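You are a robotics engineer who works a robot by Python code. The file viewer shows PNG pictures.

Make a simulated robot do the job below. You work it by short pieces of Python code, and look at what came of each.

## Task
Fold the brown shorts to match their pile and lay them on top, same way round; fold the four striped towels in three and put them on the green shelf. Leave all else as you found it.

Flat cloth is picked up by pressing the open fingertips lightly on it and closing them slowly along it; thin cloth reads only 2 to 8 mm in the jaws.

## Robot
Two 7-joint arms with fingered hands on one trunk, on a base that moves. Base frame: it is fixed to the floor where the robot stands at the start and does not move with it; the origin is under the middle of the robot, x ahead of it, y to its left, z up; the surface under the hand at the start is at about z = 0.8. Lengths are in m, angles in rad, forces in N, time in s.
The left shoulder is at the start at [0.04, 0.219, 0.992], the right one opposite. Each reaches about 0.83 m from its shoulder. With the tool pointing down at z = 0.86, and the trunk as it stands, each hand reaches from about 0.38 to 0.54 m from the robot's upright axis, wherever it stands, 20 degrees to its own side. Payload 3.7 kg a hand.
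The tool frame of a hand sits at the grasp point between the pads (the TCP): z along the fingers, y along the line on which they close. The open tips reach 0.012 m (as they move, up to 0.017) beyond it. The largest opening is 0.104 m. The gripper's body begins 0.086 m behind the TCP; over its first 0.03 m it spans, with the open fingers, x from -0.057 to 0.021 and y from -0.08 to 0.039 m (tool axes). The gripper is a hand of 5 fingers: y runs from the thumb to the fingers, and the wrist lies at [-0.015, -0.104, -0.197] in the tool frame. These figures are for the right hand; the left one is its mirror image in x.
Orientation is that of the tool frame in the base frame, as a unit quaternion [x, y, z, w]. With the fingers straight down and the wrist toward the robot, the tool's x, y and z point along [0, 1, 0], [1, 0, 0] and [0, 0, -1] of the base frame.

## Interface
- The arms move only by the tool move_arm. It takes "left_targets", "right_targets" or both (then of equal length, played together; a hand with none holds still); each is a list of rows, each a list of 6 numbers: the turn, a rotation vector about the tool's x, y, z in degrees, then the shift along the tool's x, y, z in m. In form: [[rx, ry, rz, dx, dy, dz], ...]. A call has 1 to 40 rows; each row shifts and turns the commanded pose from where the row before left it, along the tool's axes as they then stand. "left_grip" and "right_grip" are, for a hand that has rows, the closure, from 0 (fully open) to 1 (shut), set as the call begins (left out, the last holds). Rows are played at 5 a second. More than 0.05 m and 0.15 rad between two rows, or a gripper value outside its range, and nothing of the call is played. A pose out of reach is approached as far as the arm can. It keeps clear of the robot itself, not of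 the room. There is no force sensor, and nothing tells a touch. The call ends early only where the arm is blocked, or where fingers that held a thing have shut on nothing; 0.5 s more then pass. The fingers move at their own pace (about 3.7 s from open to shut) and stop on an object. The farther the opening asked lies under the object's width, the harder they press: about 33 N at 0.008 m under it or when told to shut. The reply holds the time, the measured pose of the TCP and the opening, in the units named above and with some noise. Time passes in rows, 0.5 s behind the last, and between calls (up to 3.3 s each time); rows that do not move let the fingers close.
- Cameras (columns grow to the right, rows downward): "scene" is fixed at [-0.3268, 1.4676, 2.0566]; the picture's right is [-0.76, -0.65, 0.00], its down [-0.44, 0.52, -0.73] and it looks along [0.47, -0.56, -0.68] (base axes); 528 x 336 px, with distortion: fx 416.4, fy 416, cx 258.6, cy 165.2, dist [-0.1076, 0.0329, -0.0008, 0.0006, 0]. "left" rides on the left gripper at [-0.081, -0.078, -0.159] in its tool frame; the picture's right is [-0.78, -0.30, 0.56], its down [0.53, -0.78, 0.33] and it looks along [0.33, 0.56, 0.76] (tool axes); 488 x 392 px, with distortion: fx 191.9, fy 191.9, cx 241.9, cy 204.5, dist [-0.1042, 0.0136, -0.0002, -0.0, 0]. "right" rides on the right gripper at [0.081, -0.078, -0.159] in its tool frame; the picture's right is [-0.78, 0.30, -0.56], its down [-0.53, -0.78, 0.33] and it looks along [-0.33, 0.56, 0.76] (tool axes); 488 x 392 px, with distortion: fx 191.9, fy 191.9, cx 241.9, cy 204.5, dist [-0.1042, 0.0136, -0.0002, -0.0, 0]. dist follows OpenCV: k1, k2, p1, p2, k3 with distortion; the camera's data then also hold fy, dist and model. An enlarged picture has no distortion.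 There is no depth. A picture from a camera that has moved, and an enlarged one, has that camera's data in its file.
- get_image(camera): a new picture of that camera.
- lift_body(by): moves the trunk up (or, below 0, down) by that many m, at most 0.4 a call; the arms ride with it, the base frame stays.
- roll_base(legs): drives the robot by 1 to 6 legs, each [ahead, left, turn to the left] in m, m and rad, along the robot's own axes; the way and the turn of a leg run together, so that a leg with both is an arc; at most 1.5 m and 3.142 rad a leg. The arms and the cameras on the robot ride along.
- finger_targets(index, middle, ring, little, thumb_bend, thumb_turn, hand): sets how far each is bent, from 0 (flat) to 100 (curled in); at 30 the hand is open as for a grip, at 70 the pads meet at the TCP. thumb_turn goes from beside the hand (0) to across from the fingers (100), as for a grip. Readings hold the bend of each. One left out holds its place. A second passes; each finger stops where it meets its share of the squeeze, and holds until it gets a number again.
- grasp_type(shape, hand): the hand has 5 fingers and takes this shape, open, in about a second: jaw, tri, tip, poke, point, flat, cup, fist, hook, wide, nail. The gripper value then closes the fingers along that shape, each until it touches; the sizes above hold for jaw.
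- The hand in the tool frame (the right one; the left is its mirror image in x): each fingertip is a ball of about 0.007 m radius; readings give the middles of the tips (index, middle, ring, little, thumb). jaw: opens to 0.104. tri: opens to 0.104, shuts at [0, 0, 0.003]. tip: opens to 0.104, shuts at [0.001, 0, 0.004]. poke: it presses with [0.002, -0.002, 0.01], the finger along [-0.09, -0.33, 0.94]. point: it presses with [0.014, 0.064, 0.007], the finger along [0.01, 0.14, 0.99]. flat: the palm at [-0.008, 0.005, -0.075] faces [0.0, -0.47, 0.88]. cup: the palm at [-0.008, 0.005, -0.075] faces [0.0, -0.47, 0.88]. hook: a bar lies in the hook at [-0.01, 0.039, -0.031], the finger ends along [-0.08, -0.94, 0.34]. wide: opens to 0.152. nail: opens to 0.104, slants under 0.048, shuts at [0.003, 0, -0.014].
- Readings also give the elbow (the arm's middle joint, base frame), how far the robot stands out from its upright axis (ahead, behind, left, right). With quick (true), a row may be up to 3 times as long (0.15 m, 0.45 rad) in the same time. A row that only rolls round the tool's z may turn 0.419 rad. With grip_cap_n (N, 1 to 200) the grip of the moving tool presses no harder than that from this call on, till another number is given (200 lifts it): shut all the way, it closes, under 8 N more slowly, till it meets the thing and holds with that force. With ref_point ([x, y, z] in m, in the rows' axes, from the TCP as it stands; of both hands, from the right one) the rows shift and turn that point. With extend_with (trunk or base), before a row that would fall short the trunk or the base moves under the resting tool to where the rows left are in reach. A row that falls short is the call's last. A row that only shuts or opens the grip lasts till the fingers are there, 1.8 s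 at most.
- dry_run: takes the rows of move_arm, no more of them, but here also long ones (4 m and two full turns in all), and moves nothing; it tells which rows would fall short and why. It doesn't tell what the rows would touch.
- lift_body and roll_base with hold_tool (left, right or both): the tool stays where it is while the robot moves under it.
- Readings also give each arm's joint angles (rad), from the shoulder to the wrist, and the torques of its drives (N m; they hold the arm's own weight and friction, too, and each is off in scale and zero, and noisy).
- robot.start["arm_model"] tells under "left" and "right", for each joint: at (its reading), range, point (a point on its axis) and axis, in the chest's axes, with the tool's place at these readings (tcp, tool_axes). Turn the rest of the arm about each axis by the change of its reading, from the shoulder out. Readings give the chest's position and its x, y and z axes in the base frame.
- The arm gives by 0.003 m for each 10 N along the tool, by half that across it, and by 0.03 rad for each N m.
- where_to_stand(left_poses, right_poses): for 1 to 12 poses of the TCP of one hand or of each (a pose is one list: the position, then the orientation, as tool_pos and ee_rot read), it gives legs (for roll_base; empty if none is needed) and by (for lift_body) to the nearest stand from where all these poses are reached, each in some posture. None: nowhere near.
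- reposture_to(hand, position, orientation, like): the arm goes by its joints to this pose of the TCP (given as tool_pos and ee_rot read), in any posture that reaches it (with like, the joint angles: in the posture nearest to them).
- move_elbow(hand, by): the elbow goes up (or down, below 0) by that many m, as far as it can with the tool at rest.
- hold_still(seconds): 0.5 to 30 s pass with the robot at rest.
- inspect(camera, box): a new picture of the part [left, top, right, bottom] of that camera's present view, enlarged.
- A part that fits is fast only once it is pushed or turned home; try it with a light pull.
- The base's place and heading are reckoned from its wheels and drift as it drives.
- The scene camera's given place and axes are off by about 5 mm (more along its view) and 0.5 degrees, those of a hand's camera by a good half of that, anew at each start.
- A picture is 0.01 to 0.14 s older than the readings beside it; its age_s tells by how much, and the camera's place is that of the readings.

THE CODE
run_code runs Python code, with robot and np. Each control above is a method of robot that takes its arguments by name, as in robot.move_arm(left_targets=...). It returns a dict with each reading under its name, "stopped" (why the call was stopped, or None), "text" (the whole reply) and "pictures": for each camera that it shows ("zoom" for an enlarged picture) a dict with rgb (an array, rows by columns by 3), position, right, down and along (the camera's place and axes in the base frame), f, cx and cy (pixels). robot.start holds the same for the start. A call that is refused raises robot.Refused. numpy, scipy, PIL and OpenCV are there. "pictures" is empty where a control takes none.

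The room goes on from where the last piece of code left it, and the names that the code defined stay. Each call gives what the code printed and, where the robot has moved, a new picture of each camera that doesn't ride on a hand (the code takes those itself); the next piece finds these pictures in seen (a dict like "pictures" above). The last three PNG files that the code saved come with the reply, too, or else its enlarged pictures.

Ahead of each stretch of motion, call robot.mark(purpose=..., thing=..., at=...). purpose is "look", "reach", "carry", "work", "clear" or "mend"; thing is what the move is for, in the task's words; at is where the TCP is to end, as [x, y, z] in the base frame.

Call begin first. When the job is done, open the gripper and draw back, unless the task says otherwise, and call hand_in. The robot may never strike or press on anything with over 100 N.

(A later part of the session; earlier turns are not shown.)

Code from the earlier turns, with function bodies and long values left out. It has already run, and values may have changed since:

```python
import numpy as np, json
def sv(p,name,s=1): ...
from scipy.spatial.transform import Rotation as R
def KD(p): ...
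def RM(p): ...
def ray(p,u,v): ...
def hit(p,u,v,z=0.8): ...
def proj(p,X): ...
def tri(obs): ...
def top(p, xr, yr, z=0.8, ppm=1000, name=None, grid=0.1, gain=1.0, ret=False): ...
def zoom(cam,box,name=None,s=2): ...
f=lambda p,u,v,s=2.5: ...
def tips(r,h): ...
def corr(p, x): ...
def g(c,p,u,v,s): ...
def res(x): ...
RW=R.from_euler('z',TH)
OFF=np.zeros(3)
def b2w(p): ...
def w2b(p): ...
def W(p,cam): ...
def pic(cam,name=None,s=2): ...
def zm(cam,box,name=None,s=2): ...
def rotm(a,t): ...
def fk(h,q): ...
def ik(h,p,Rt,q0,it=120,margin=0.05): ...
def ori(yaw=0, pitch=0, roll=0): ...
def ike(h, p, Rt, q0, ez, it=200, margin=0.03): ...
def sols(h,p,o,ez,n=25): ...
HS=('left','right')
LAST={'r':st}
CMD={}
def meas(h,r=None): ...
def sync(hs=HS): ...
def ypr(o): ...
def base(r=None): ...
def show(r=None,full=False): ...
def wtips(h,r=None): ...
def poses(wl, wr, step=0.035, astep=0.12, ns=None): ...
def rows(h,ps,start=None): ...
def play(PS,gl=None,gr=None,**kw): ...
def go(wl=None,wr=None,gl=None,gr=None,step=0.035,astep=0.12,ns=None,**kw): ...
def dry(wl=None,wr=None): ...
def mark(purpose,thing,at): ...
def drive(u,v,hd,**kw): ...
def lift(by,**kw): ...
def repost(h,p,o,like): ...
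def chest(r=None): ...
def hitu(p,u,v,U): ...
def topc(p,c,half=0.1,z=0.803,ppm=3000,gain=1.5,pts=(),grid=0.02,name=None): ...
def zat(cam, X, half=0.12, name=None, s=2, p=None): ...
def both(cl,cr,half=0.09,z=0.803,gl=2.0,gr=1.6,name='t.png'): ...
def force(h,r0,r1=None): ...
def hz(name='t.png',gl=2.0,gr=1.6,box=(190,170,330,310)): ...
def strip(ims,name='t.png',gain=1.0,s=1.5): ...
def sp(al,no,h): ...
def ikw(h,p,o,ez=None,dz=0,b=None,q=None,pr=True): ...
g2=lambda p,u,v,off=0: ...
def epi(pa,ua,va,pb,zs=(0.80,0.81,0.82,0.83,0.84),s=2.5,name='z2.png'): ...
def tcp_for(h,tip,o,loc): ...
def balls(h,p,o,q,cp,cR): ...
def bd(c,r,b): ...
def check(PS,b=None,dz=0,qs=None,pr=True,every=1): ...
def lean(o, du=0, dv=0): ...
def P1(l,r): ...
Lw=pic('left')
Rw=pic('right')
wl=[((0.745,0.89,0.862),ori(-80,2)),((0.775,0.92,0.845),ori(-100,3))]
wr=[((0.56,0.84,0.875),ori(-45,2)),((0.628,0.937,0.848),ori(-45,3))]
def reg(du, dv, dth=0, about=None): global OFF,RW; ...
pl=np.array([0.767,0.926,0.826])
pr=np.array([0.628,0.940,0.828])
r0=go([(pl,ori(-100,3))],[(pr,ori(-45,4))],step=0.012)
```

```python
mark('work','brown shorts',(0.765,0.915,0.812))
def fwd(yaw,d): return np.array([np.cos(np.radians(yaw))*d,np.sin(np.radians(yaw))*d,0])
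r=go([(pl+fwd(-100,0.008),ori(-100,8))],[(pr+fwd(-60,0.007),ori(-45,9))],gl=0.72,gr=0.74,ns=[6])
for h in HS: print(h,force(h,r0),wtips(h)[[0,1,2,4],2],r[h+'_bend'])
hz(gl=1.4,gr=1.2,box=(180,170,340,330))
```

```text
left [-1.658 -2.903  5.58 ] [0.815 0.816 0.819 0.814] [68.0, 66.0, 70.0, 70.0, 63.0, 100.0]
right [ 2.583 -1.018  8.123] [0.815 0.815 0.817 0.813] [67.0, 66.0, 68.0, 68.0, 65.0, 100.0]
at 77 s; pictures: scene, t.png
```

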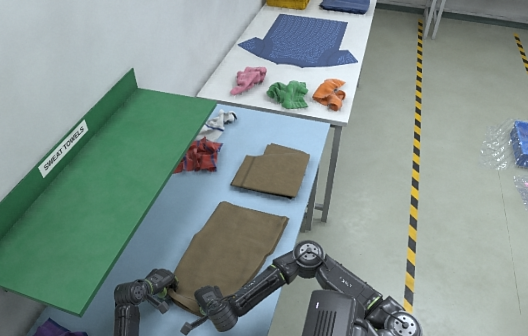

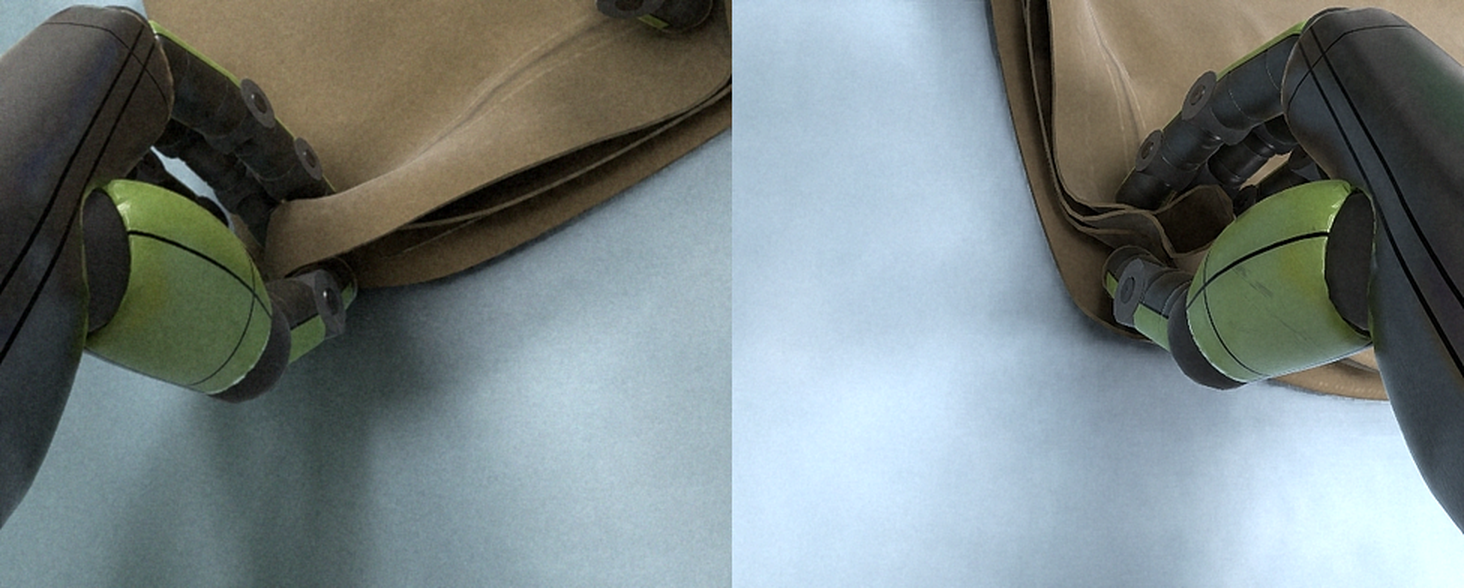

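```python
r=go([(None,None)],[(None,None)],gl=1,gr=1,ns=[6]); print([(r[h+'_opening'],r[h+'_bend']) for h in HS])
pL=CMD['left'][0].copy(); pR=CMD['right'][0].copy(); print(pL,pR)
r=go([(pL+[0,-0.005,0.02],None),(pL+[0,-0.03,0.05],lean(ori(-100,10),8))],[(pR+[0,-0.005,0.02],None),(pR+[0,-0.03,0.05],lean(ori(-45,8),8))],step=0.01); show()
print([(r[h+'_opening'],r[h+'_bend']) for h in HS])
Lw=pic('left'); Rw=pic('right'); strip([Lw['rgb'],Rw['rgb']],'t2.png',gain=1.2)
hz(gl=1.4,gr=1.2,box=(180,170,340,330))
```

```text
[(0.0, [66.0, 69.0, 72.0, 72.0, 67.0, 100.0]), (0.0067, [67.0, 68.0, 70.0, 71.0, 69.0, 100.0])]
[0.766 0.918 0.811] [0.631 0.934 0.811]
t 80.4 stopped None base [  0.189   1.124 -43.926] chest z 0.9919
  left [0.766 0.889 0.861] ypr [-101.2    8.6    7.9] open 0.0 err [0.3 1.1 0.4] elb [0.683 1.28  0.94 ] q [ 1.26  0.9  -0.94  1.52  1.6  -1.18 -0.51]
  right [0.632 0.905 0.861] ypr [-46.1  13.5   5.6] open 0.005 err [0.8 1.  0.3] elb [0.324 0.754 1.027] q [ 1.68 -0.09 -1.56  1.66  0.8  -1.66  1.77]
[(0.0, [64.0, 69.0, 72.0, 72.0, 68.0, 100.0]), (0.005, [66.0, 68.0, 71.0, 71.0, 69.0, 100.0])]
at 80 s; pictures: scene, t2.png, t.png
```

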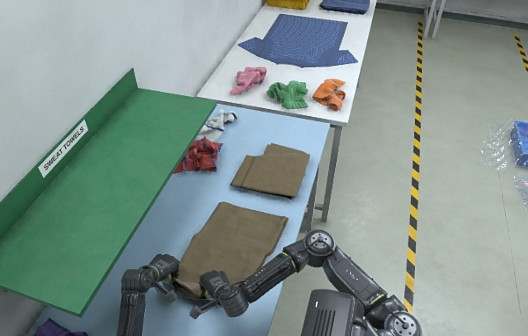

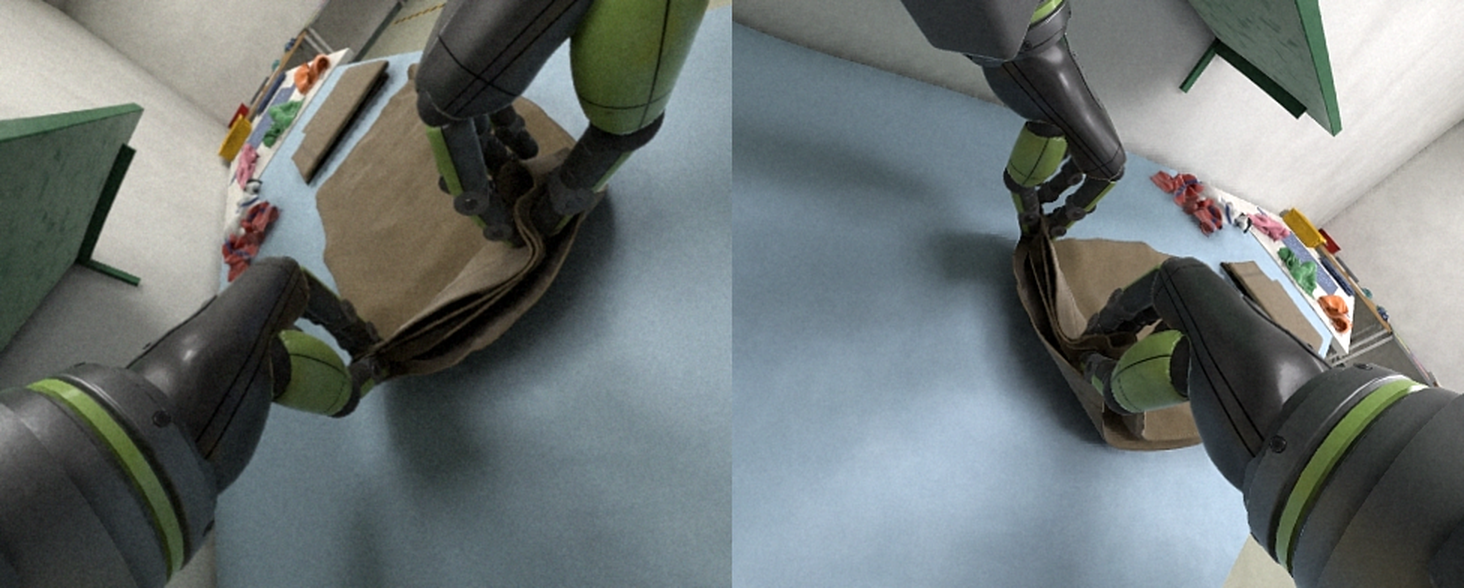

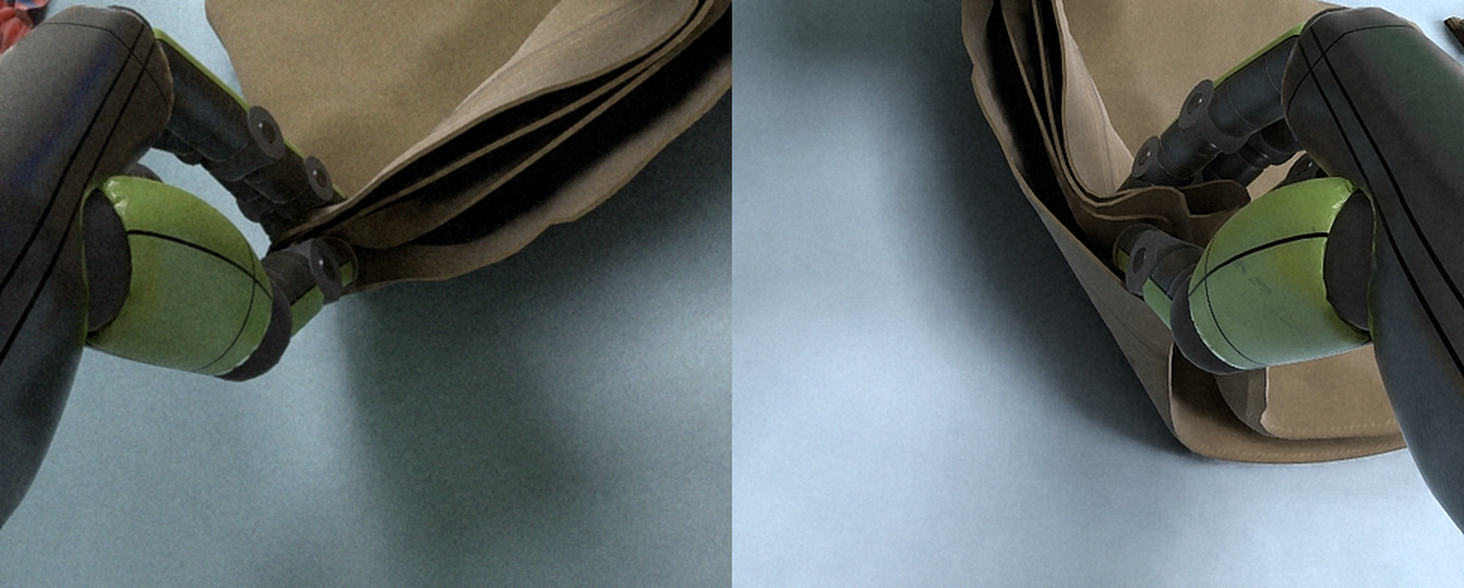

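```python
reg(-0.005,0.007); show()
z=zm('scene',[170,180,320,300],None)
top(z,(0.38,0.9),(0.35,0.9),z=0.81,ppm=1600,name='t2.png',grid=0.05)
for B,v,zz in ((None,0.70,1.05),((0.21,0.84,-40),0.70,1.05),((0.21,0.84,-40),0.435,0.835),((0.225,0.82,-35),0.70,1.05),((0.225,0.82,-35),0.435,0.835)):
    ln=30 if zz>1 else 12
    check(P1(((0.768,v-0.008,zz),lean(ori(-100,5),ln)),((0.634,v+0.008,zz),lean(ori(-45,0),ln))),b=B,pr=2)
```

```text
t 80.4 stopped None base [  0.194   1.117 -43.926] chest z 0.9919
  left [0.771 0.882 0.861] ypr [-101.2    8.6    7.9] open 0.0 err [0.3 1.1 0.4] elb [0.688 1.273 0.94 ] q [ 1.26  0.9  -0.94  1.52  1.6  -1.18 -0.51]
  right [0.637 0.898 0.861] ypr [-46.1  13.5   5.6] open 0.005 err [0.8 1.  0.3] elb [0.329 0.747 1.027] q [ 1.68 -0.09 -1.56  1.66  0.8  -1.66  1.77]
   {'shelf': (0.027, 'left', 'fing', 0), 'wall': (0.346, 'left', 'tips', 0), 'table': (0.177, 'left', 'ua2', 0), 'self': (0.039, 'cam', 'cam', 0)} ik {'left': 0.0002, 'right': 0.0001}
      left [ 1.86  0.12 -1.1   0.6   1.26 -1.29 -0.69] [ 1.86  0.12 -1.1   0.6   1.26 -1.29 -0.69]
      right [ 1.82  0.37 -1.3   1.57  0.93 -1.3   1.38] [ 1.82  0.37 -1.3   1.57  0.93 -1.3   1.38]
   {'shelf': (0.027, 'left', 'fing', 0), 'wall': (0.346, 'left', 'tips', 0), 'table': (0.154, 'left', 'ua2', 0), 'self': (0.039, 'cam', 'cam', 0)} ik {'left': 0.0002, 'right': 0.0}
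      left [ 1.7   0.88 -0.92  1.68  1.48 -1.55 -0.45] [ 1.7   0.88 -0.92  1.68  1.48 -1.55 -0.45]
      right [ 1.94 -0.13 -1.24  1.72  0.88 -1.84  1.89] [ 1.94 -0.13 -1.24  1.72  0.88 -1.84  1.89]
   {'shelf': (0.052, 'left', 'wrist', 0), 'wall': (0.328, 'left', 'wrist', 0), 'table': (0.082, 'right', 'palm', 0), 'self': (0.023, 'cam', 'cam', 0)} ik {'left': 0.0002, 'right': 0.0}
      left [ 1.47  0.17 -1.1   0.75  1.38 -1.1  -0.65] [ 1.47  0.17 -1.1   0.75  1.38 -1.1  -0.65]
      right [ 1.61  0.43 -1.56  1.69  0.84 -1.32  1.49] [ 1.61  0.43 -1.56  1.69  0.84 -1.32  1.49]
   {'shelf': (0.027, 'left', 'fing', 0), 'wall': (0.346, 'left', 'tips', 0), 'table': (0.155, 'left', 'ua2', 0), 'self': (0.039, 'cam', 'cam', 0)} ik {'left': 0.0003, 'right': 0.0001}
      left [ 1.7   0.82 -0.92  1.7   1.5  -1.54 -0.45] [ 1.7   0.82 -0.92  1.7   1.5  -1.54 -0.45]
      right [ 1.95 -0.1  -1.23  1.8   0.91 -1.95  1.97] [ 1.95 -0.1  -1.23  1.8   0.91 -1.95  1.97]
   {'shelf': (0.052, 'left', 'wrist', 0), 'wall': (0.328, 'left', 'wrist', 0), 'table': (0.082, 'right', 'palm', 0), 'self': (0.023, 'cam', 'cam', 0)} ik {'left': 0.0003, 'right': 0.0001}
      left [ 1.46  0.11 -1.12  0.81  1.38 -1.11 -0.62] [ 1.46  0.11 -1.12  0.81  1.38 -1.11 -0.62]
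      right [ 1.61  0.55 -1.56  1.86  0.82 -1.42  1.59] [ 1.61  0.55 -1.56  1.86  0.82 -1.42  1.59]
at 80 s; pictures: t2.png
```

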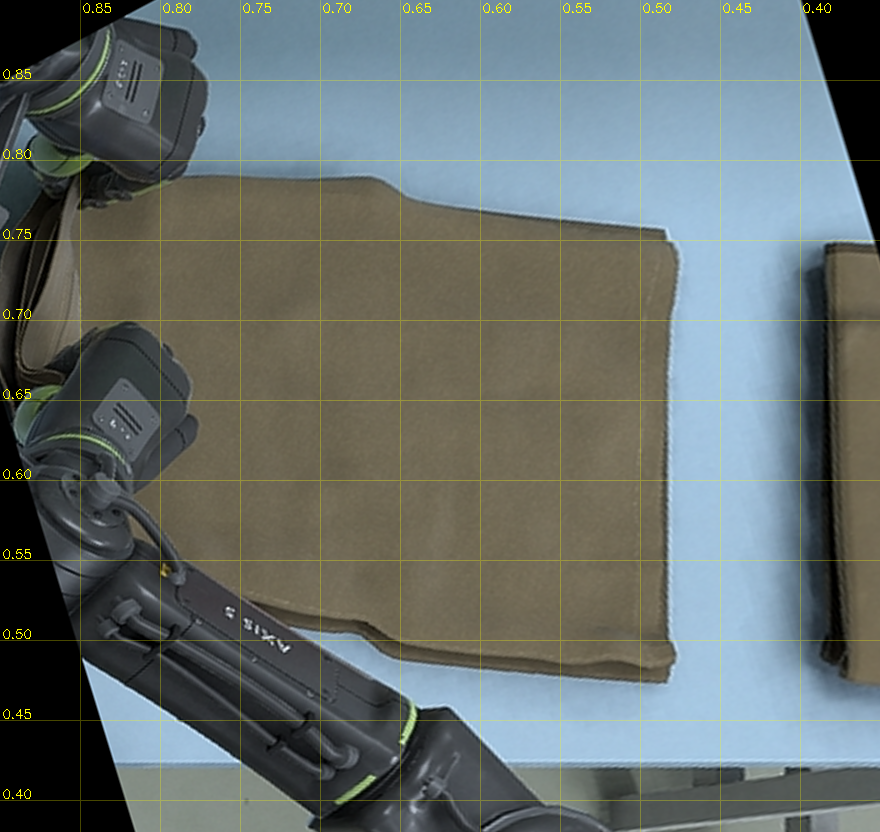

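```python
mark('work','brown shorts',(0.771,0.455,0.835))
wl=[((0.768,0.81,0.935),lean(ori(-100,8),26)),((0.765,0.705,1.035),lean(ori(-100,6),32))]
wr=[((0.630,0.82,0.940),lean(ori(-45,4),26)),((0.626,0.705,1.05),lean(ori(-45,0),30))]
check(poses(wl,wr)); dry(wl,wr)
```

```text
{'shelf': (0.02, 'left', 'wrist', 1), 'wall': (0.323, 'left', 'wrist', 0), 'table': (0.089, 'left', 'elbow', 0), 'self': (0.038, 'cam', 'cam', 0)} ik {'left': 0.0002, 'right': 0.0}
every row is in reach
at 80 s; pictures: scene
```

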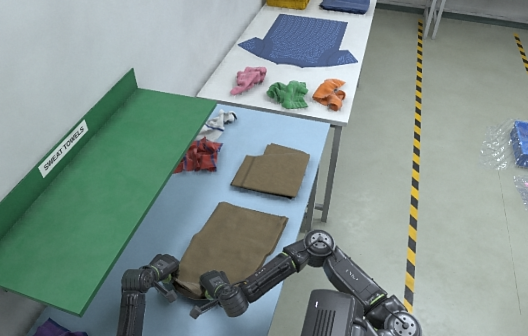

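```python
wl=[((0.768,0.865,0.875),lean(ori(-100,10),20))]+wl; wr=[((0.632,0.878,0.877),lean(ori(-45,6),19))]+wr
check(poses(wl,wr))
r=go(wl,wr,step=0.022,astep=0.08); show()
z=zm('scene',[130,150,330,330],'z1.png',2.5)
Lw=pic('left'); Rw=pic('right'); strip([Lw['rgb'],Rw['rgb']],'t2.png',gain=1.2)
```

```text
{'shelf': (0.033, 'left', 'wrist', 0), 'wall': (0.328, 'left', 'wrist', 0), 'table': (0.084, 'left', 'elbow', 0), 'self': (0.037, 'cam', 'cam', 0)} ik {'left': 0.0002, 'right': 0.0}
t 84.0 stopped None base [  0.194   1.117 -43.926] chest z 0.9917
  left [0.764 0.705 1.036] ypr [-101.7   -0.2   31. ] open 0.0 err [-0.7  0.2  0.8] elb [0.632 1.072 1.067] q [ 1.78  0.22 -1.07  0.86  1.19 -1.31 -0.59]
  right [0.627 0.706 1.05 ] ypr [-49.1  20.7  22. ] open 0.0048 err [ 0.9  0.6 -0.1] elb [0.204 0.655 1.078] q [ 1.85  0.4  -1.32  1.6   0.96 -1.29  1.4 ]
at 84 s; pictures: scene, z1.png, t2.png
```

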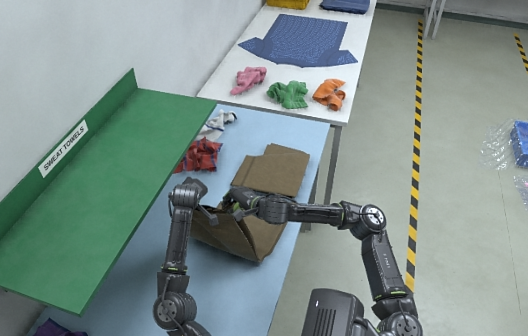

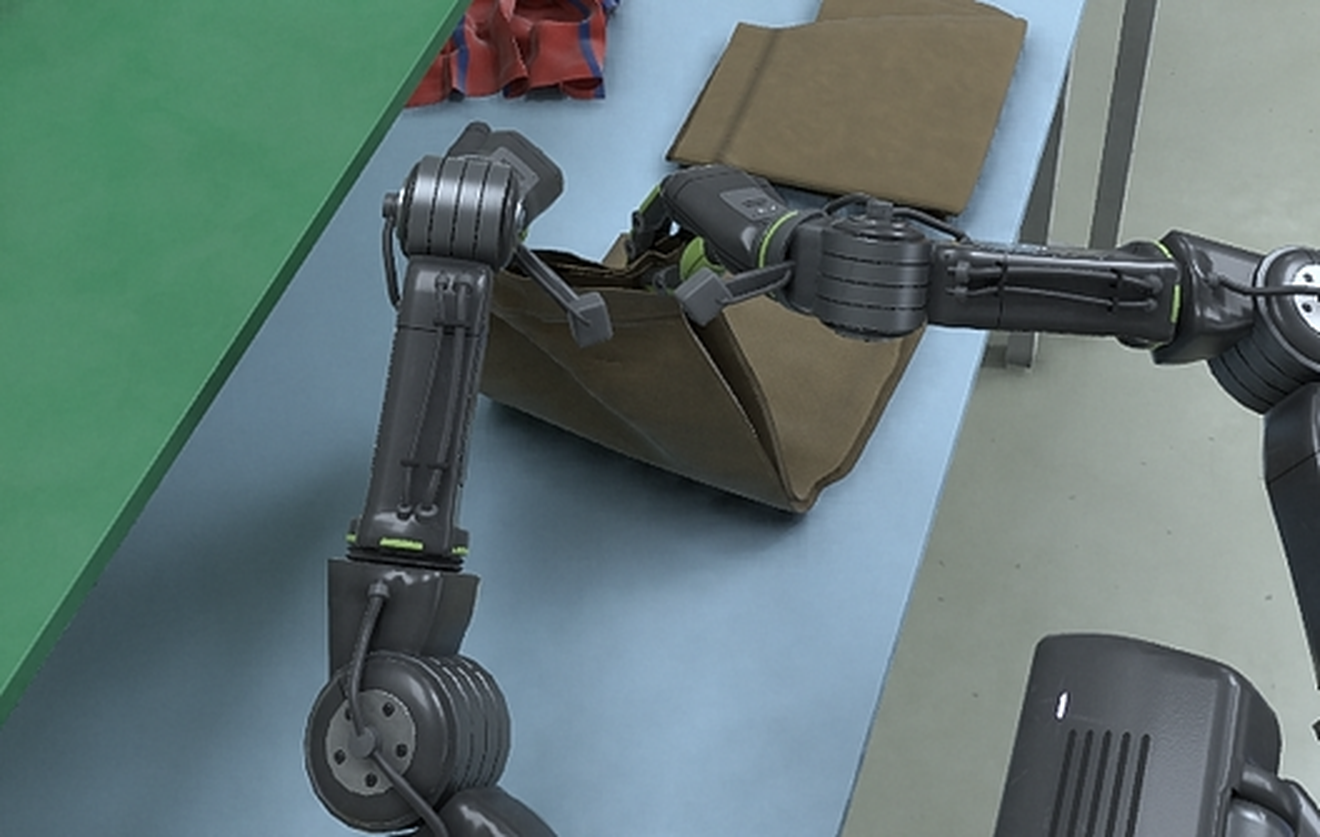

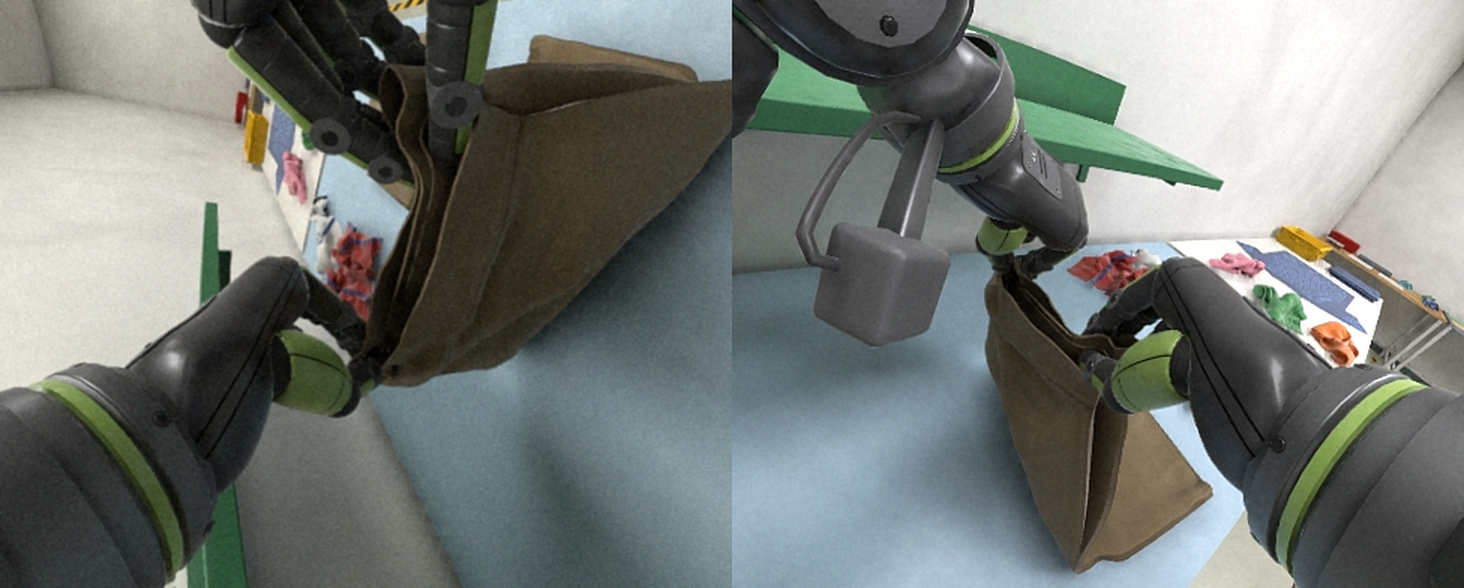

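```python
keep={h:CMD[h] for h in HS}
r=drive(0.21,0.845,-42,hold_tool='both'); show()
z=zm('scene',[130,150,330,330],'z1.png',2.5)
Rw=pic('right','r.png')
```

```text
t 90.6 stopped None base [  0.211   0.844 -42.15 ] chest z 0.9923
  left [0.765 0.707 1.036] ypr [-101.4    0.1   31.2] open 0.0 err [0. 0. 0.] elb [0.696 1.047 1.021] q [ 1.65  0.99 -0.9   1.8   1.48 -1.52 -0.42]
  right [0.628 0.707 1.05 ] ypr [-48.8  20.9  22.1] open 0.0042 err [0. 0. 0.] elb [0.335 0.504 1.134] q [ 2.02 -0.1  -1.29  1.75  0.97 -1.76  1.94]
at 91 s; pictures: scene, z1.png, r.png
```

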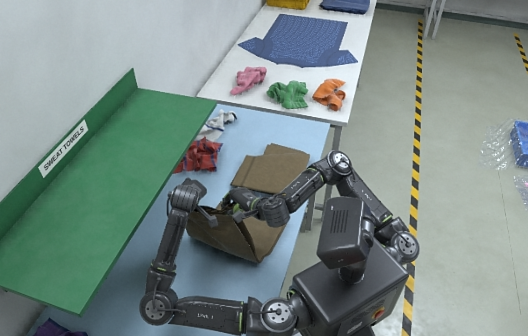

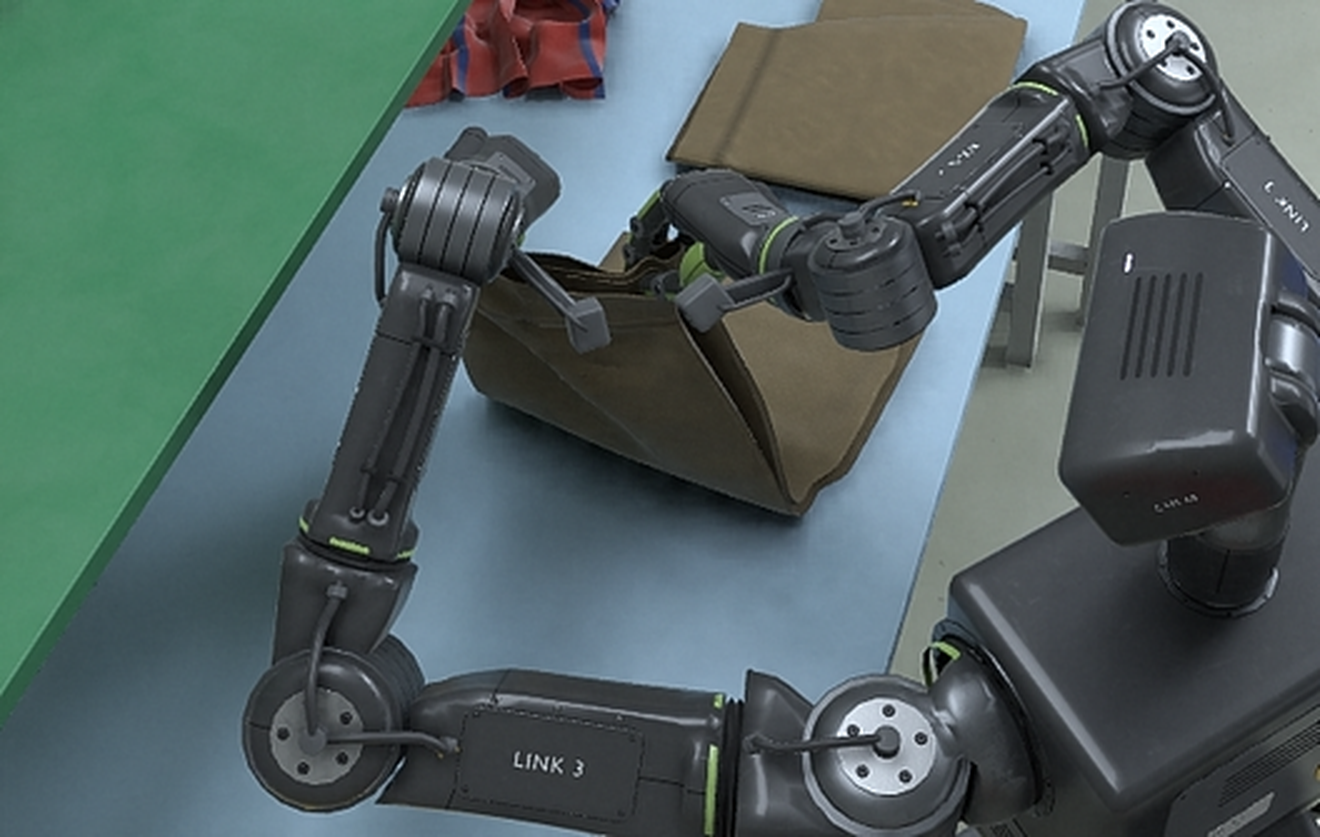

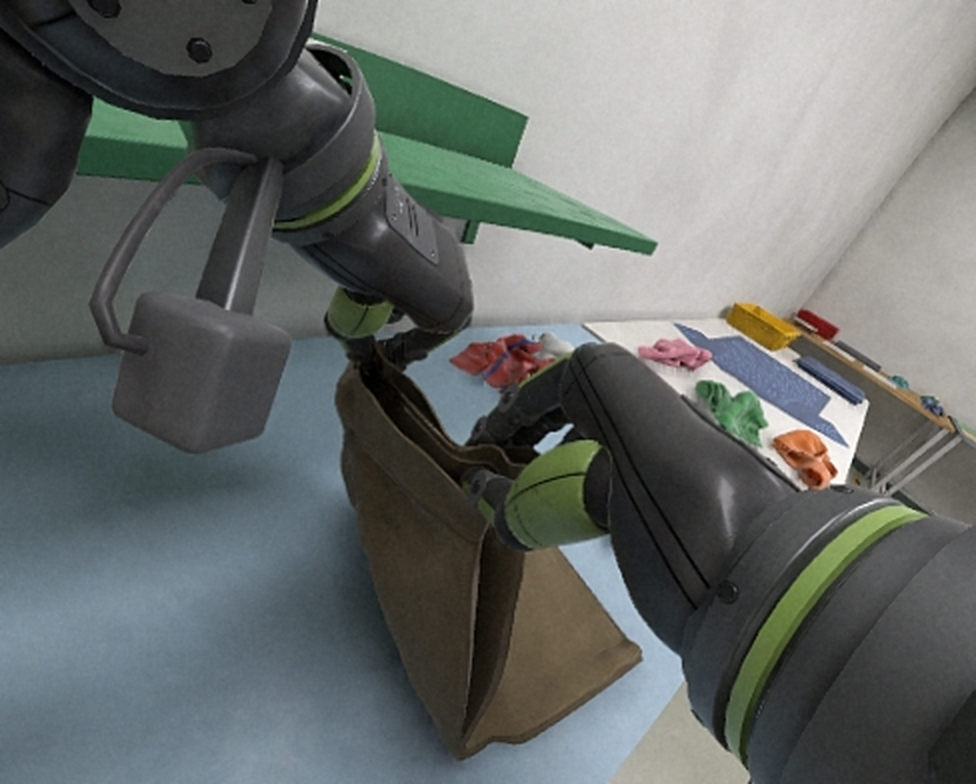

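```python
wl=[((0.765,0.675,1.035),lean(ori(-100,4),32)),((0.766,0.56,0.945),lean(ori(-100,-2),28)),((0.768,0.455,0.842),lean(ori(-98,-10),16))]
wr=[((0.627,0.668,1.047),lean(ori(-46,0),30)),((0.628,0.55,0.952),lean(ori(-50,-6),24)),((0.630,0.442,0.845),lean(ori(-52,-14),12))]
check(poses(wl,wr),pr=2); dry(wl,wr)
```

```text
{'shelf': (0.037, 'left', 'fing', 0), 'wall': (0.34, 'left', 'fing', 11), 'table': (0.092, 'right', 'palm', 11), 'self': (-0.012, 'cam', 'cam', 11)} ik {'left': 0.0001, 'right': 0.0001}
      left [ 1.54  0.17 -1.19  0.8   1.19 -1.54 -0.45] [ 1.68  0.94 -0.92  1.78  1.45 -1.31 -0.31]
      right [ 1.62 -0.06 -1.47  1.44  0.95 -1.74  1.33] [ 2.    0.34 -1.3   1.82  1.13 -1.4   1.93]
every row is in reach
at 91 s; pictures: scene
```

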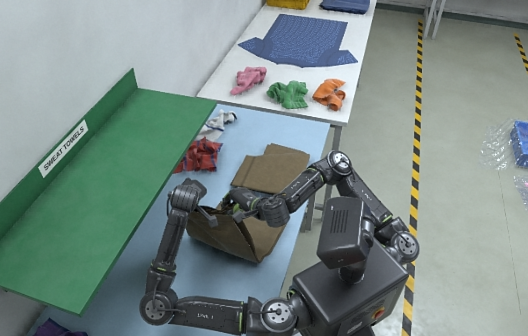

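```python
wl=[((0.765,0.675,1.035),lean(ori(-100,4),32)),((0.766,0.56,0.945),lean(ori(-101,-2),27)),((0.768,0.455,0.842),lean(ori(-102,-9),14))]
wr=[((0.627,0.668,1.047),lean(ori(-45,0),30)),((0.628,0.55,0.952),lean(ori(-44,-2),26)),((0.630,0.442,0.845),lean(ori(-42,-4),16))]
_,o_,_=check(poses(wl,wr)); dry(wl,wr)
if o_['self'][0]>0.015 and o_['shelf'][0]>0.015:
    r=go(wl,wr,step=0.02); show()
    z=zm('scene',[170,150,330,290],'z1.png',2.5)
    Lw=pic('left'); Rw=pic('right'); strip([Lw['rgb'],Rw['rgb']],'t2.png',gain=1.2)
    top(z,(0.42,0.86),(0.3,0.8),z=0.815,ppm=1600,name='t.png',grid=0.05)
```

```text
{'shelf': (0.037, 'left', 'fing', 0), 'wall': (0.341, 'left', 'fing', 11), 'table': (0.091, 'right', 'palm', 11), 'self': (0.022, 'cam', 'cam', 10)} ik {'left': 0.0002, 'right': 0.0}
every row is in reach
t 94.8 stopped None base [  0.211   0.845 -42.15 ] chest z 0.9941
  left [0.767 0.454 0.843] ypr [-99.4 -11.5  13.8] open 0.0 err [-0.7 -1.1  0.7] elb [0.643 0.791 0.99 ] q [ 1.53  0.15 -1.14  0.75  1.24 -1.33 -0.56]
  right [0.629 0.442 0.845] ypr [-42.3   8.1  11.1] open 0.0006 err [-1.   0.   0.1] elb [0.23  0.369 1.015] q [ 1.64  0.45 -1.58  1.69  0.91 -1.2   1.43]
at 95 s; pictures: scene, z1.png, t2.png, t.png
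```

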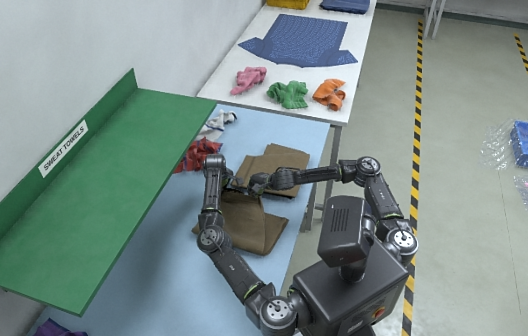

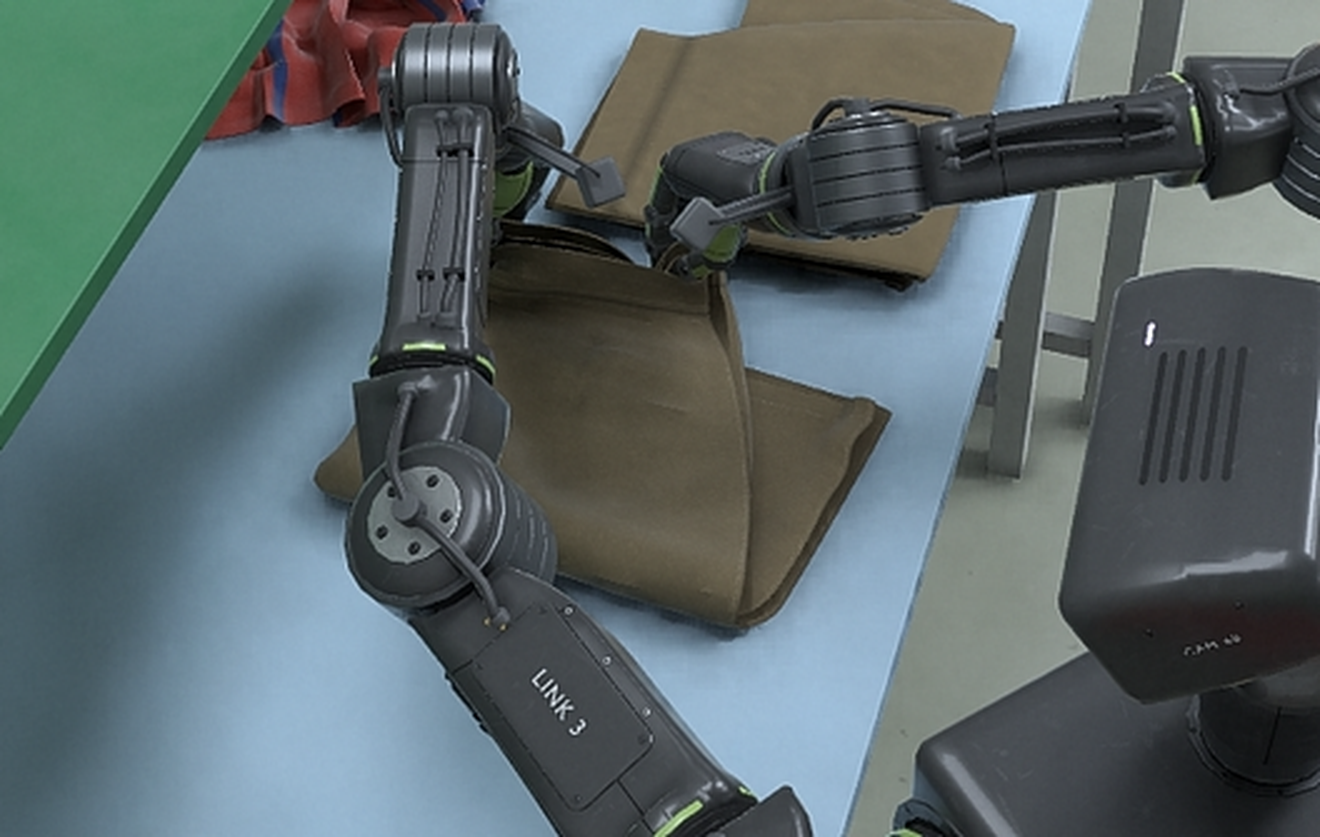

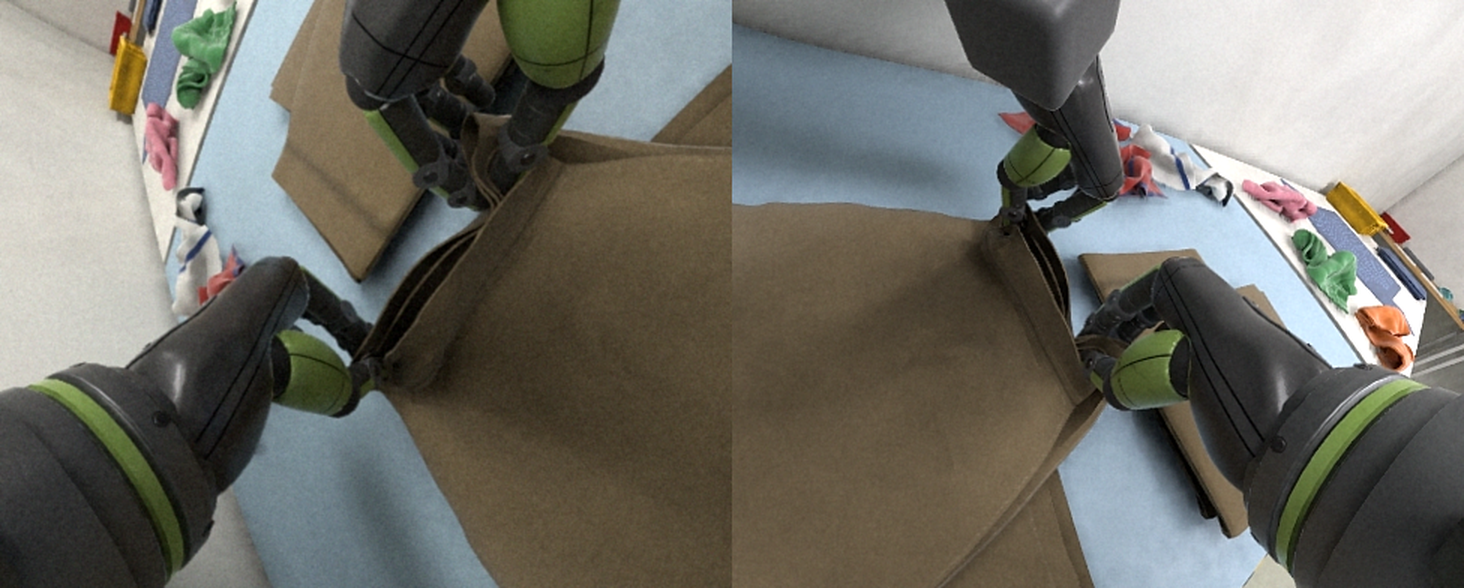

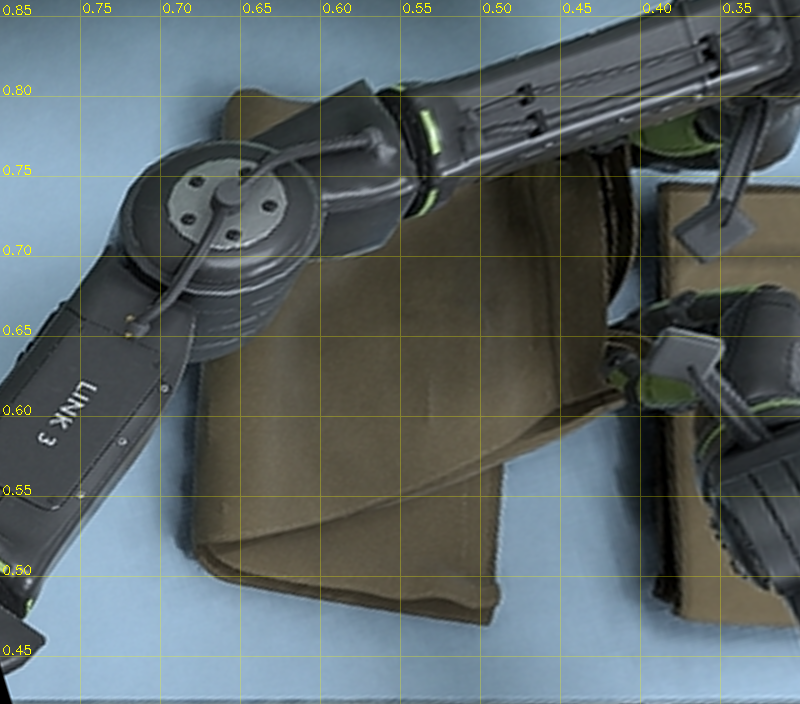

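```python
mark('clear','brown shorts',(0.75,0.46,0.90))
wl=[((0.768,0.432,0.840),None),((0.765,0.418,0.852),None)]
wr=[((0.636,0.420,0.843),None),((0.636,0.408,0.856),None)]
check(poses(wl,wr)); dry(wl,wr)
r=go(wl,wr,gl=0.62,gr=0.62,ns=[6,3]); show()
hz(gl=1.4,gr=1.2,box=(180,170,340,330))
```

```text
{'shelf': (0.038, 'left', 'wrist', 1), 'wall': (0.341, 'left', 'fing', 0), 'table': (0.089, 'right', 'palm', 0), 'self': (0.015, 'cam', 'cam', 1)} ik {'left': 0.0003, 'right': 0.0}
every row is in reach
t 98.4 stopped None base [  0.211   0.845 -42.15 ] chest z 0.9928
  left [0.763 0.417 0.851] ypr [-99.6 -11.9  14. ] open 0.0406 err [-2.  -1.4 -1.5] elb [0.571 0.724 1.028] q [ 1.63 -0.18 -0.55  0.16  0.72 -1.29 -0.85]
  right [0.635 0.409 0.855] ypr [-42.3   7.9  11.1] open 0.0398 err [-0.7  0.6 -0.6] elb [0.225 0.367 1.016] q [ 1.65  0.47 -1.56  1.6   0.96 -1.15  1.31]
at 98 s; pictures: scene, t.png
```

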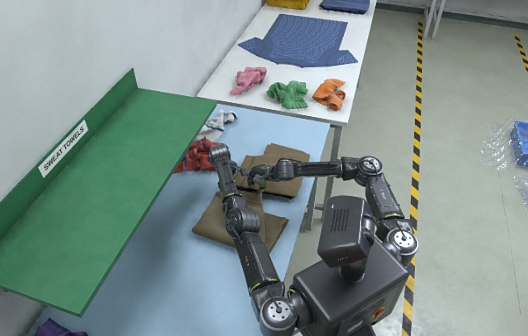

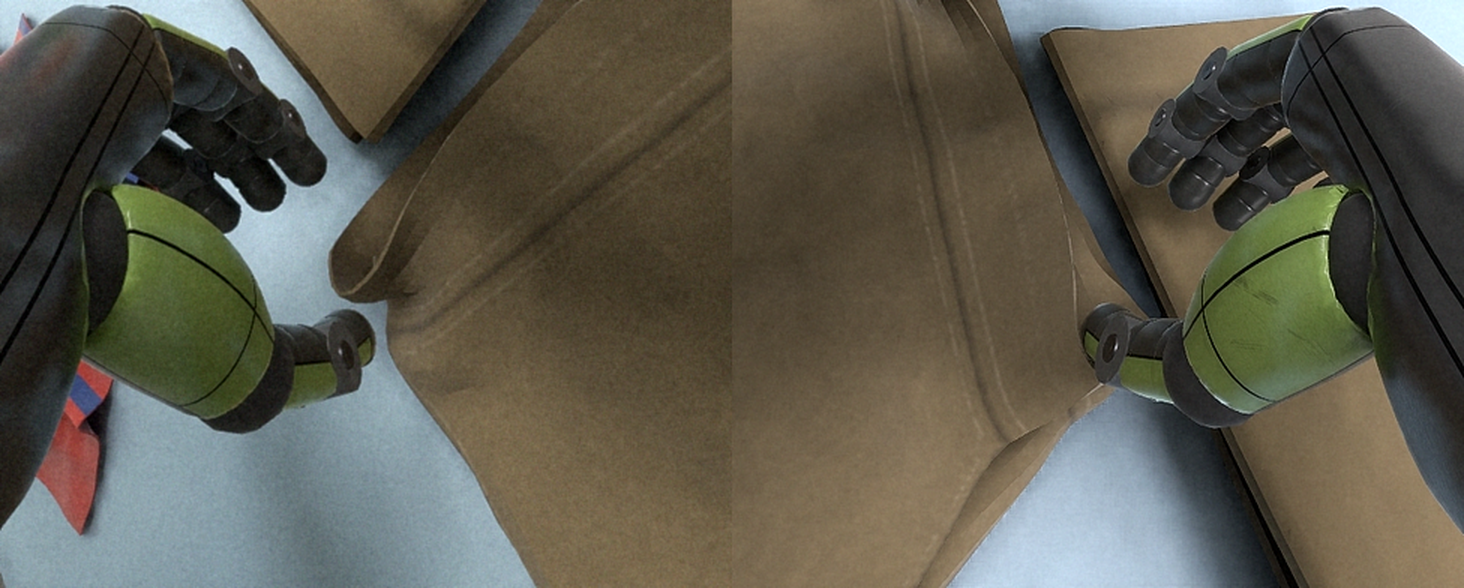

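```python
wl=[((0.755,0.47,0.885),lean(ori(-100,0),18)),((0.768,0.645,0.865),lean(ori(-98,12),3))]
wr=[((0.60,0.47,0.89),lean(ori(-45,0),12)),((0.54,0.66,0.868),ori(-62,12))]
check(poses(wl,wr),pr=2); dry(wl,wr)
```

```text
{'shelf': (0.023, 'left', 'wrist', 6), 'wall': (0.298, 'left', 'wrist', 8), 'table': (-0.034, 'left', 'elbow', 8), 'self': (0.018, 'cam', 'cam', 0)} ik {'left': 0.0001, 'right': 0.0001}
      left [ 0.87 -0.01 -0.55  0.72  0.71 -1.74 -0.69] [ 1.41  0.47 -0.06  1.61  1.15 -1.48 -0.56]
      right [ 1.68 -0.17 -1.64  1.67  0.95 -1.96  1.39] [ 1.93  0.46 -1.54  1.94  1.26 -1.24  2.3 ]
every row is in reach
at 98 s; pictures: scene
```

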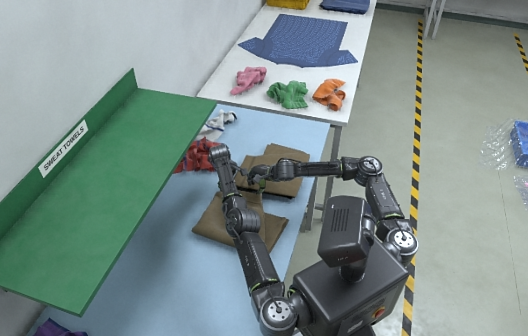

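```python
mark('reach','brown shorts',(0.768,0.645,0.815))
r=go(wl[:1],wr[:1],gl=0.42,gr=0.42,step=0.025); show()
check(poses(wl[1:],wr[1:]),pr=2)
```

```text
t 99.7 stopped None base [  0.211   0.845 -42.15 ] chest z 0.9929
  left [0.754 0.47  0.883] ypr [-99.4  -3.   17.7] open 0.0585 err [-0.7 -0.2 -1.7] elb [0.641 0.803 0.922] q [ 1.29  0.16 -0.58  1.13  0.8  -1.54 -0.55]
  right [0.599 0.471 0.89 ] ypr [-45.8   8.7   8.9] open 0.0594 err [-0.7  1.4 -0.2] elb [0.23  0.372 1.041] q [ 1.73  0.44 -1.52  1.83  0.96 -1.42  1.53]
   {'shelf': (0.023, 'left', 'wrist', 3), 'wall': (0.298, 'left', 'wrist', 5), 'table': (-0.025, 'left', 'elbow', 5), 'self': (0.035, 'cam', 'cam', 0)} ik {'left': 0.0, 'right': 0.0001}
      left [ 0.88  0.24 -0.52  1.26  0.86 -1.66 -0.54] [ 1.22  0.55 -0.15  1.61  1.22 -1.58 -0.52]
      right [ 1.75 -0.17 -1.64  1.88  0.95 -1.96  1.66] [ 1.93  0.36 -1.54  1.94  1.26 -1.54  2.3 ]
at 100 s; pictures: scene
```

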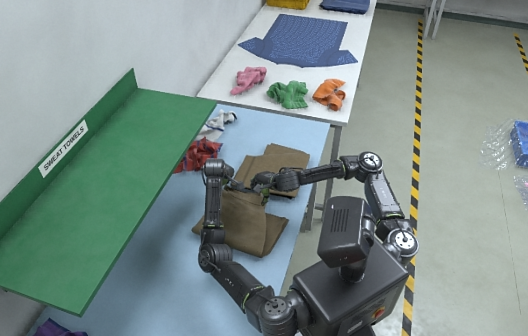

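```python
def elbow(h,by):
    r=robot.move_elbow(hand=h,by=float(by)); LAST['r']=r; return r
elbow('left',0.08); show()
r=drive(0.205,0.96,-45); show()
wl=[((0.768,0.645,0.865),lean(ori(-98,12),3))]
wr=[((0.54,0.66,0.868),ori(-62,12))]
_,o_,_=check(poses(wl,wr),pr=2); dry(wl,wr)
if o_['self'][0]>0.015 and o_['shelf'][0]>0.015 and o_['table'][0]>0.03:
    r=go(wl,wr,step=0.025); show()
    Lw=pic('left'); Rw=pic('right'); strip([Lw['rgb'],Rw['rgb']],'t2.png',gain=1.2)
    both((0.76,0.64),(0.55,0.65),z=0.815,gl=1.4,gr=1.2)
```

```text
t 101.1 stopped None base [  0.211   0.845 -42.15 ] chest z 0.9926
  left [0.754 0.469 0.885] ypr [-99.7  -3.1  17.9] open 0.0588 err [-0.9 -1.4 -0.4] elb [0.675 0.847 0.999] q [ 1.57  0.36 -1.23  1.13  1.32 -1.23 -0.38]
  right [0.599 0.471 0.89 ] ypr [-45.7   8.6   8.9] open 0.0594 err [-0.5  1.3 -0.4] elb [0.23  0.372 1.042] q [ 1.73  0.44 -1.53  1.83  0.96 -1.42  1.53]
t 102.9 stopped None base [  0.204   0.958 -44.729] chest z 0.9927
  left [0.732 0.558 0.884] ypr [-102.5   -3.2   17.6] open 0.0588 err [0. 0. 0.] elb [0.671 0.94  0.999] q [ 1.57  0.36 -1.22  1.12  1.32 -1.23 -0.38]
  right [0.578 0.568 0.89 ] ypr [-48.4   8.5   8.8] open 0.0594 err [0. 0. 0.] elb [0.204 0.488 1.042] q [ 1.73  0.44 -1.52  1.82  0.96 -1.42  1.53]
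   {'shelf': (0.026, 'left', 'wrist', 2), 'wall': (0.298, 'left', 'wrist', 3), 'table': (0.087, 'left', 'elbow', 3), 'self': (0.04, 'cam', 'cam', 0)} ik {'left': 0.0001, 'right': 0.0}
      left [ 1.34  0.46 -1.17  1.2   1.37 -1.2  -0.45] [ 1.51  0.71 -1.02  1.33  1.6  -1.11 -0.38]
      right [ 1.75  0.12 -1.59  1.87  0.94 -1.91  1.65] [ 1.77  0.37 -1.55  1.92  0.99 -1.54  1.98]
every row is in reach
t 105.0 stopped None base [  0.204   0.958 -44.729] chest z 0.9934
  left [0.769 0.646 0.865] ypr [-98.6  11.7   3.4] open 0.0588 err [1.  1.4 0.3] elb [0.701 1.05  0.946] q [ 1.34  0.71 -1.01  1.34  1.58 -1.11 -0.44]
  right [0.54  0.661 0.868] ypr [-61.8  12.   -0.2] open 0.0594 err [-0.1  0.7  0.1] elb [0.284 0.547 1.079] q [ 1.85  0.12 -1.66  1.93  1.06 -1.84  2.03]
at 105 s; pictures: scene, t2.png, t.png
```

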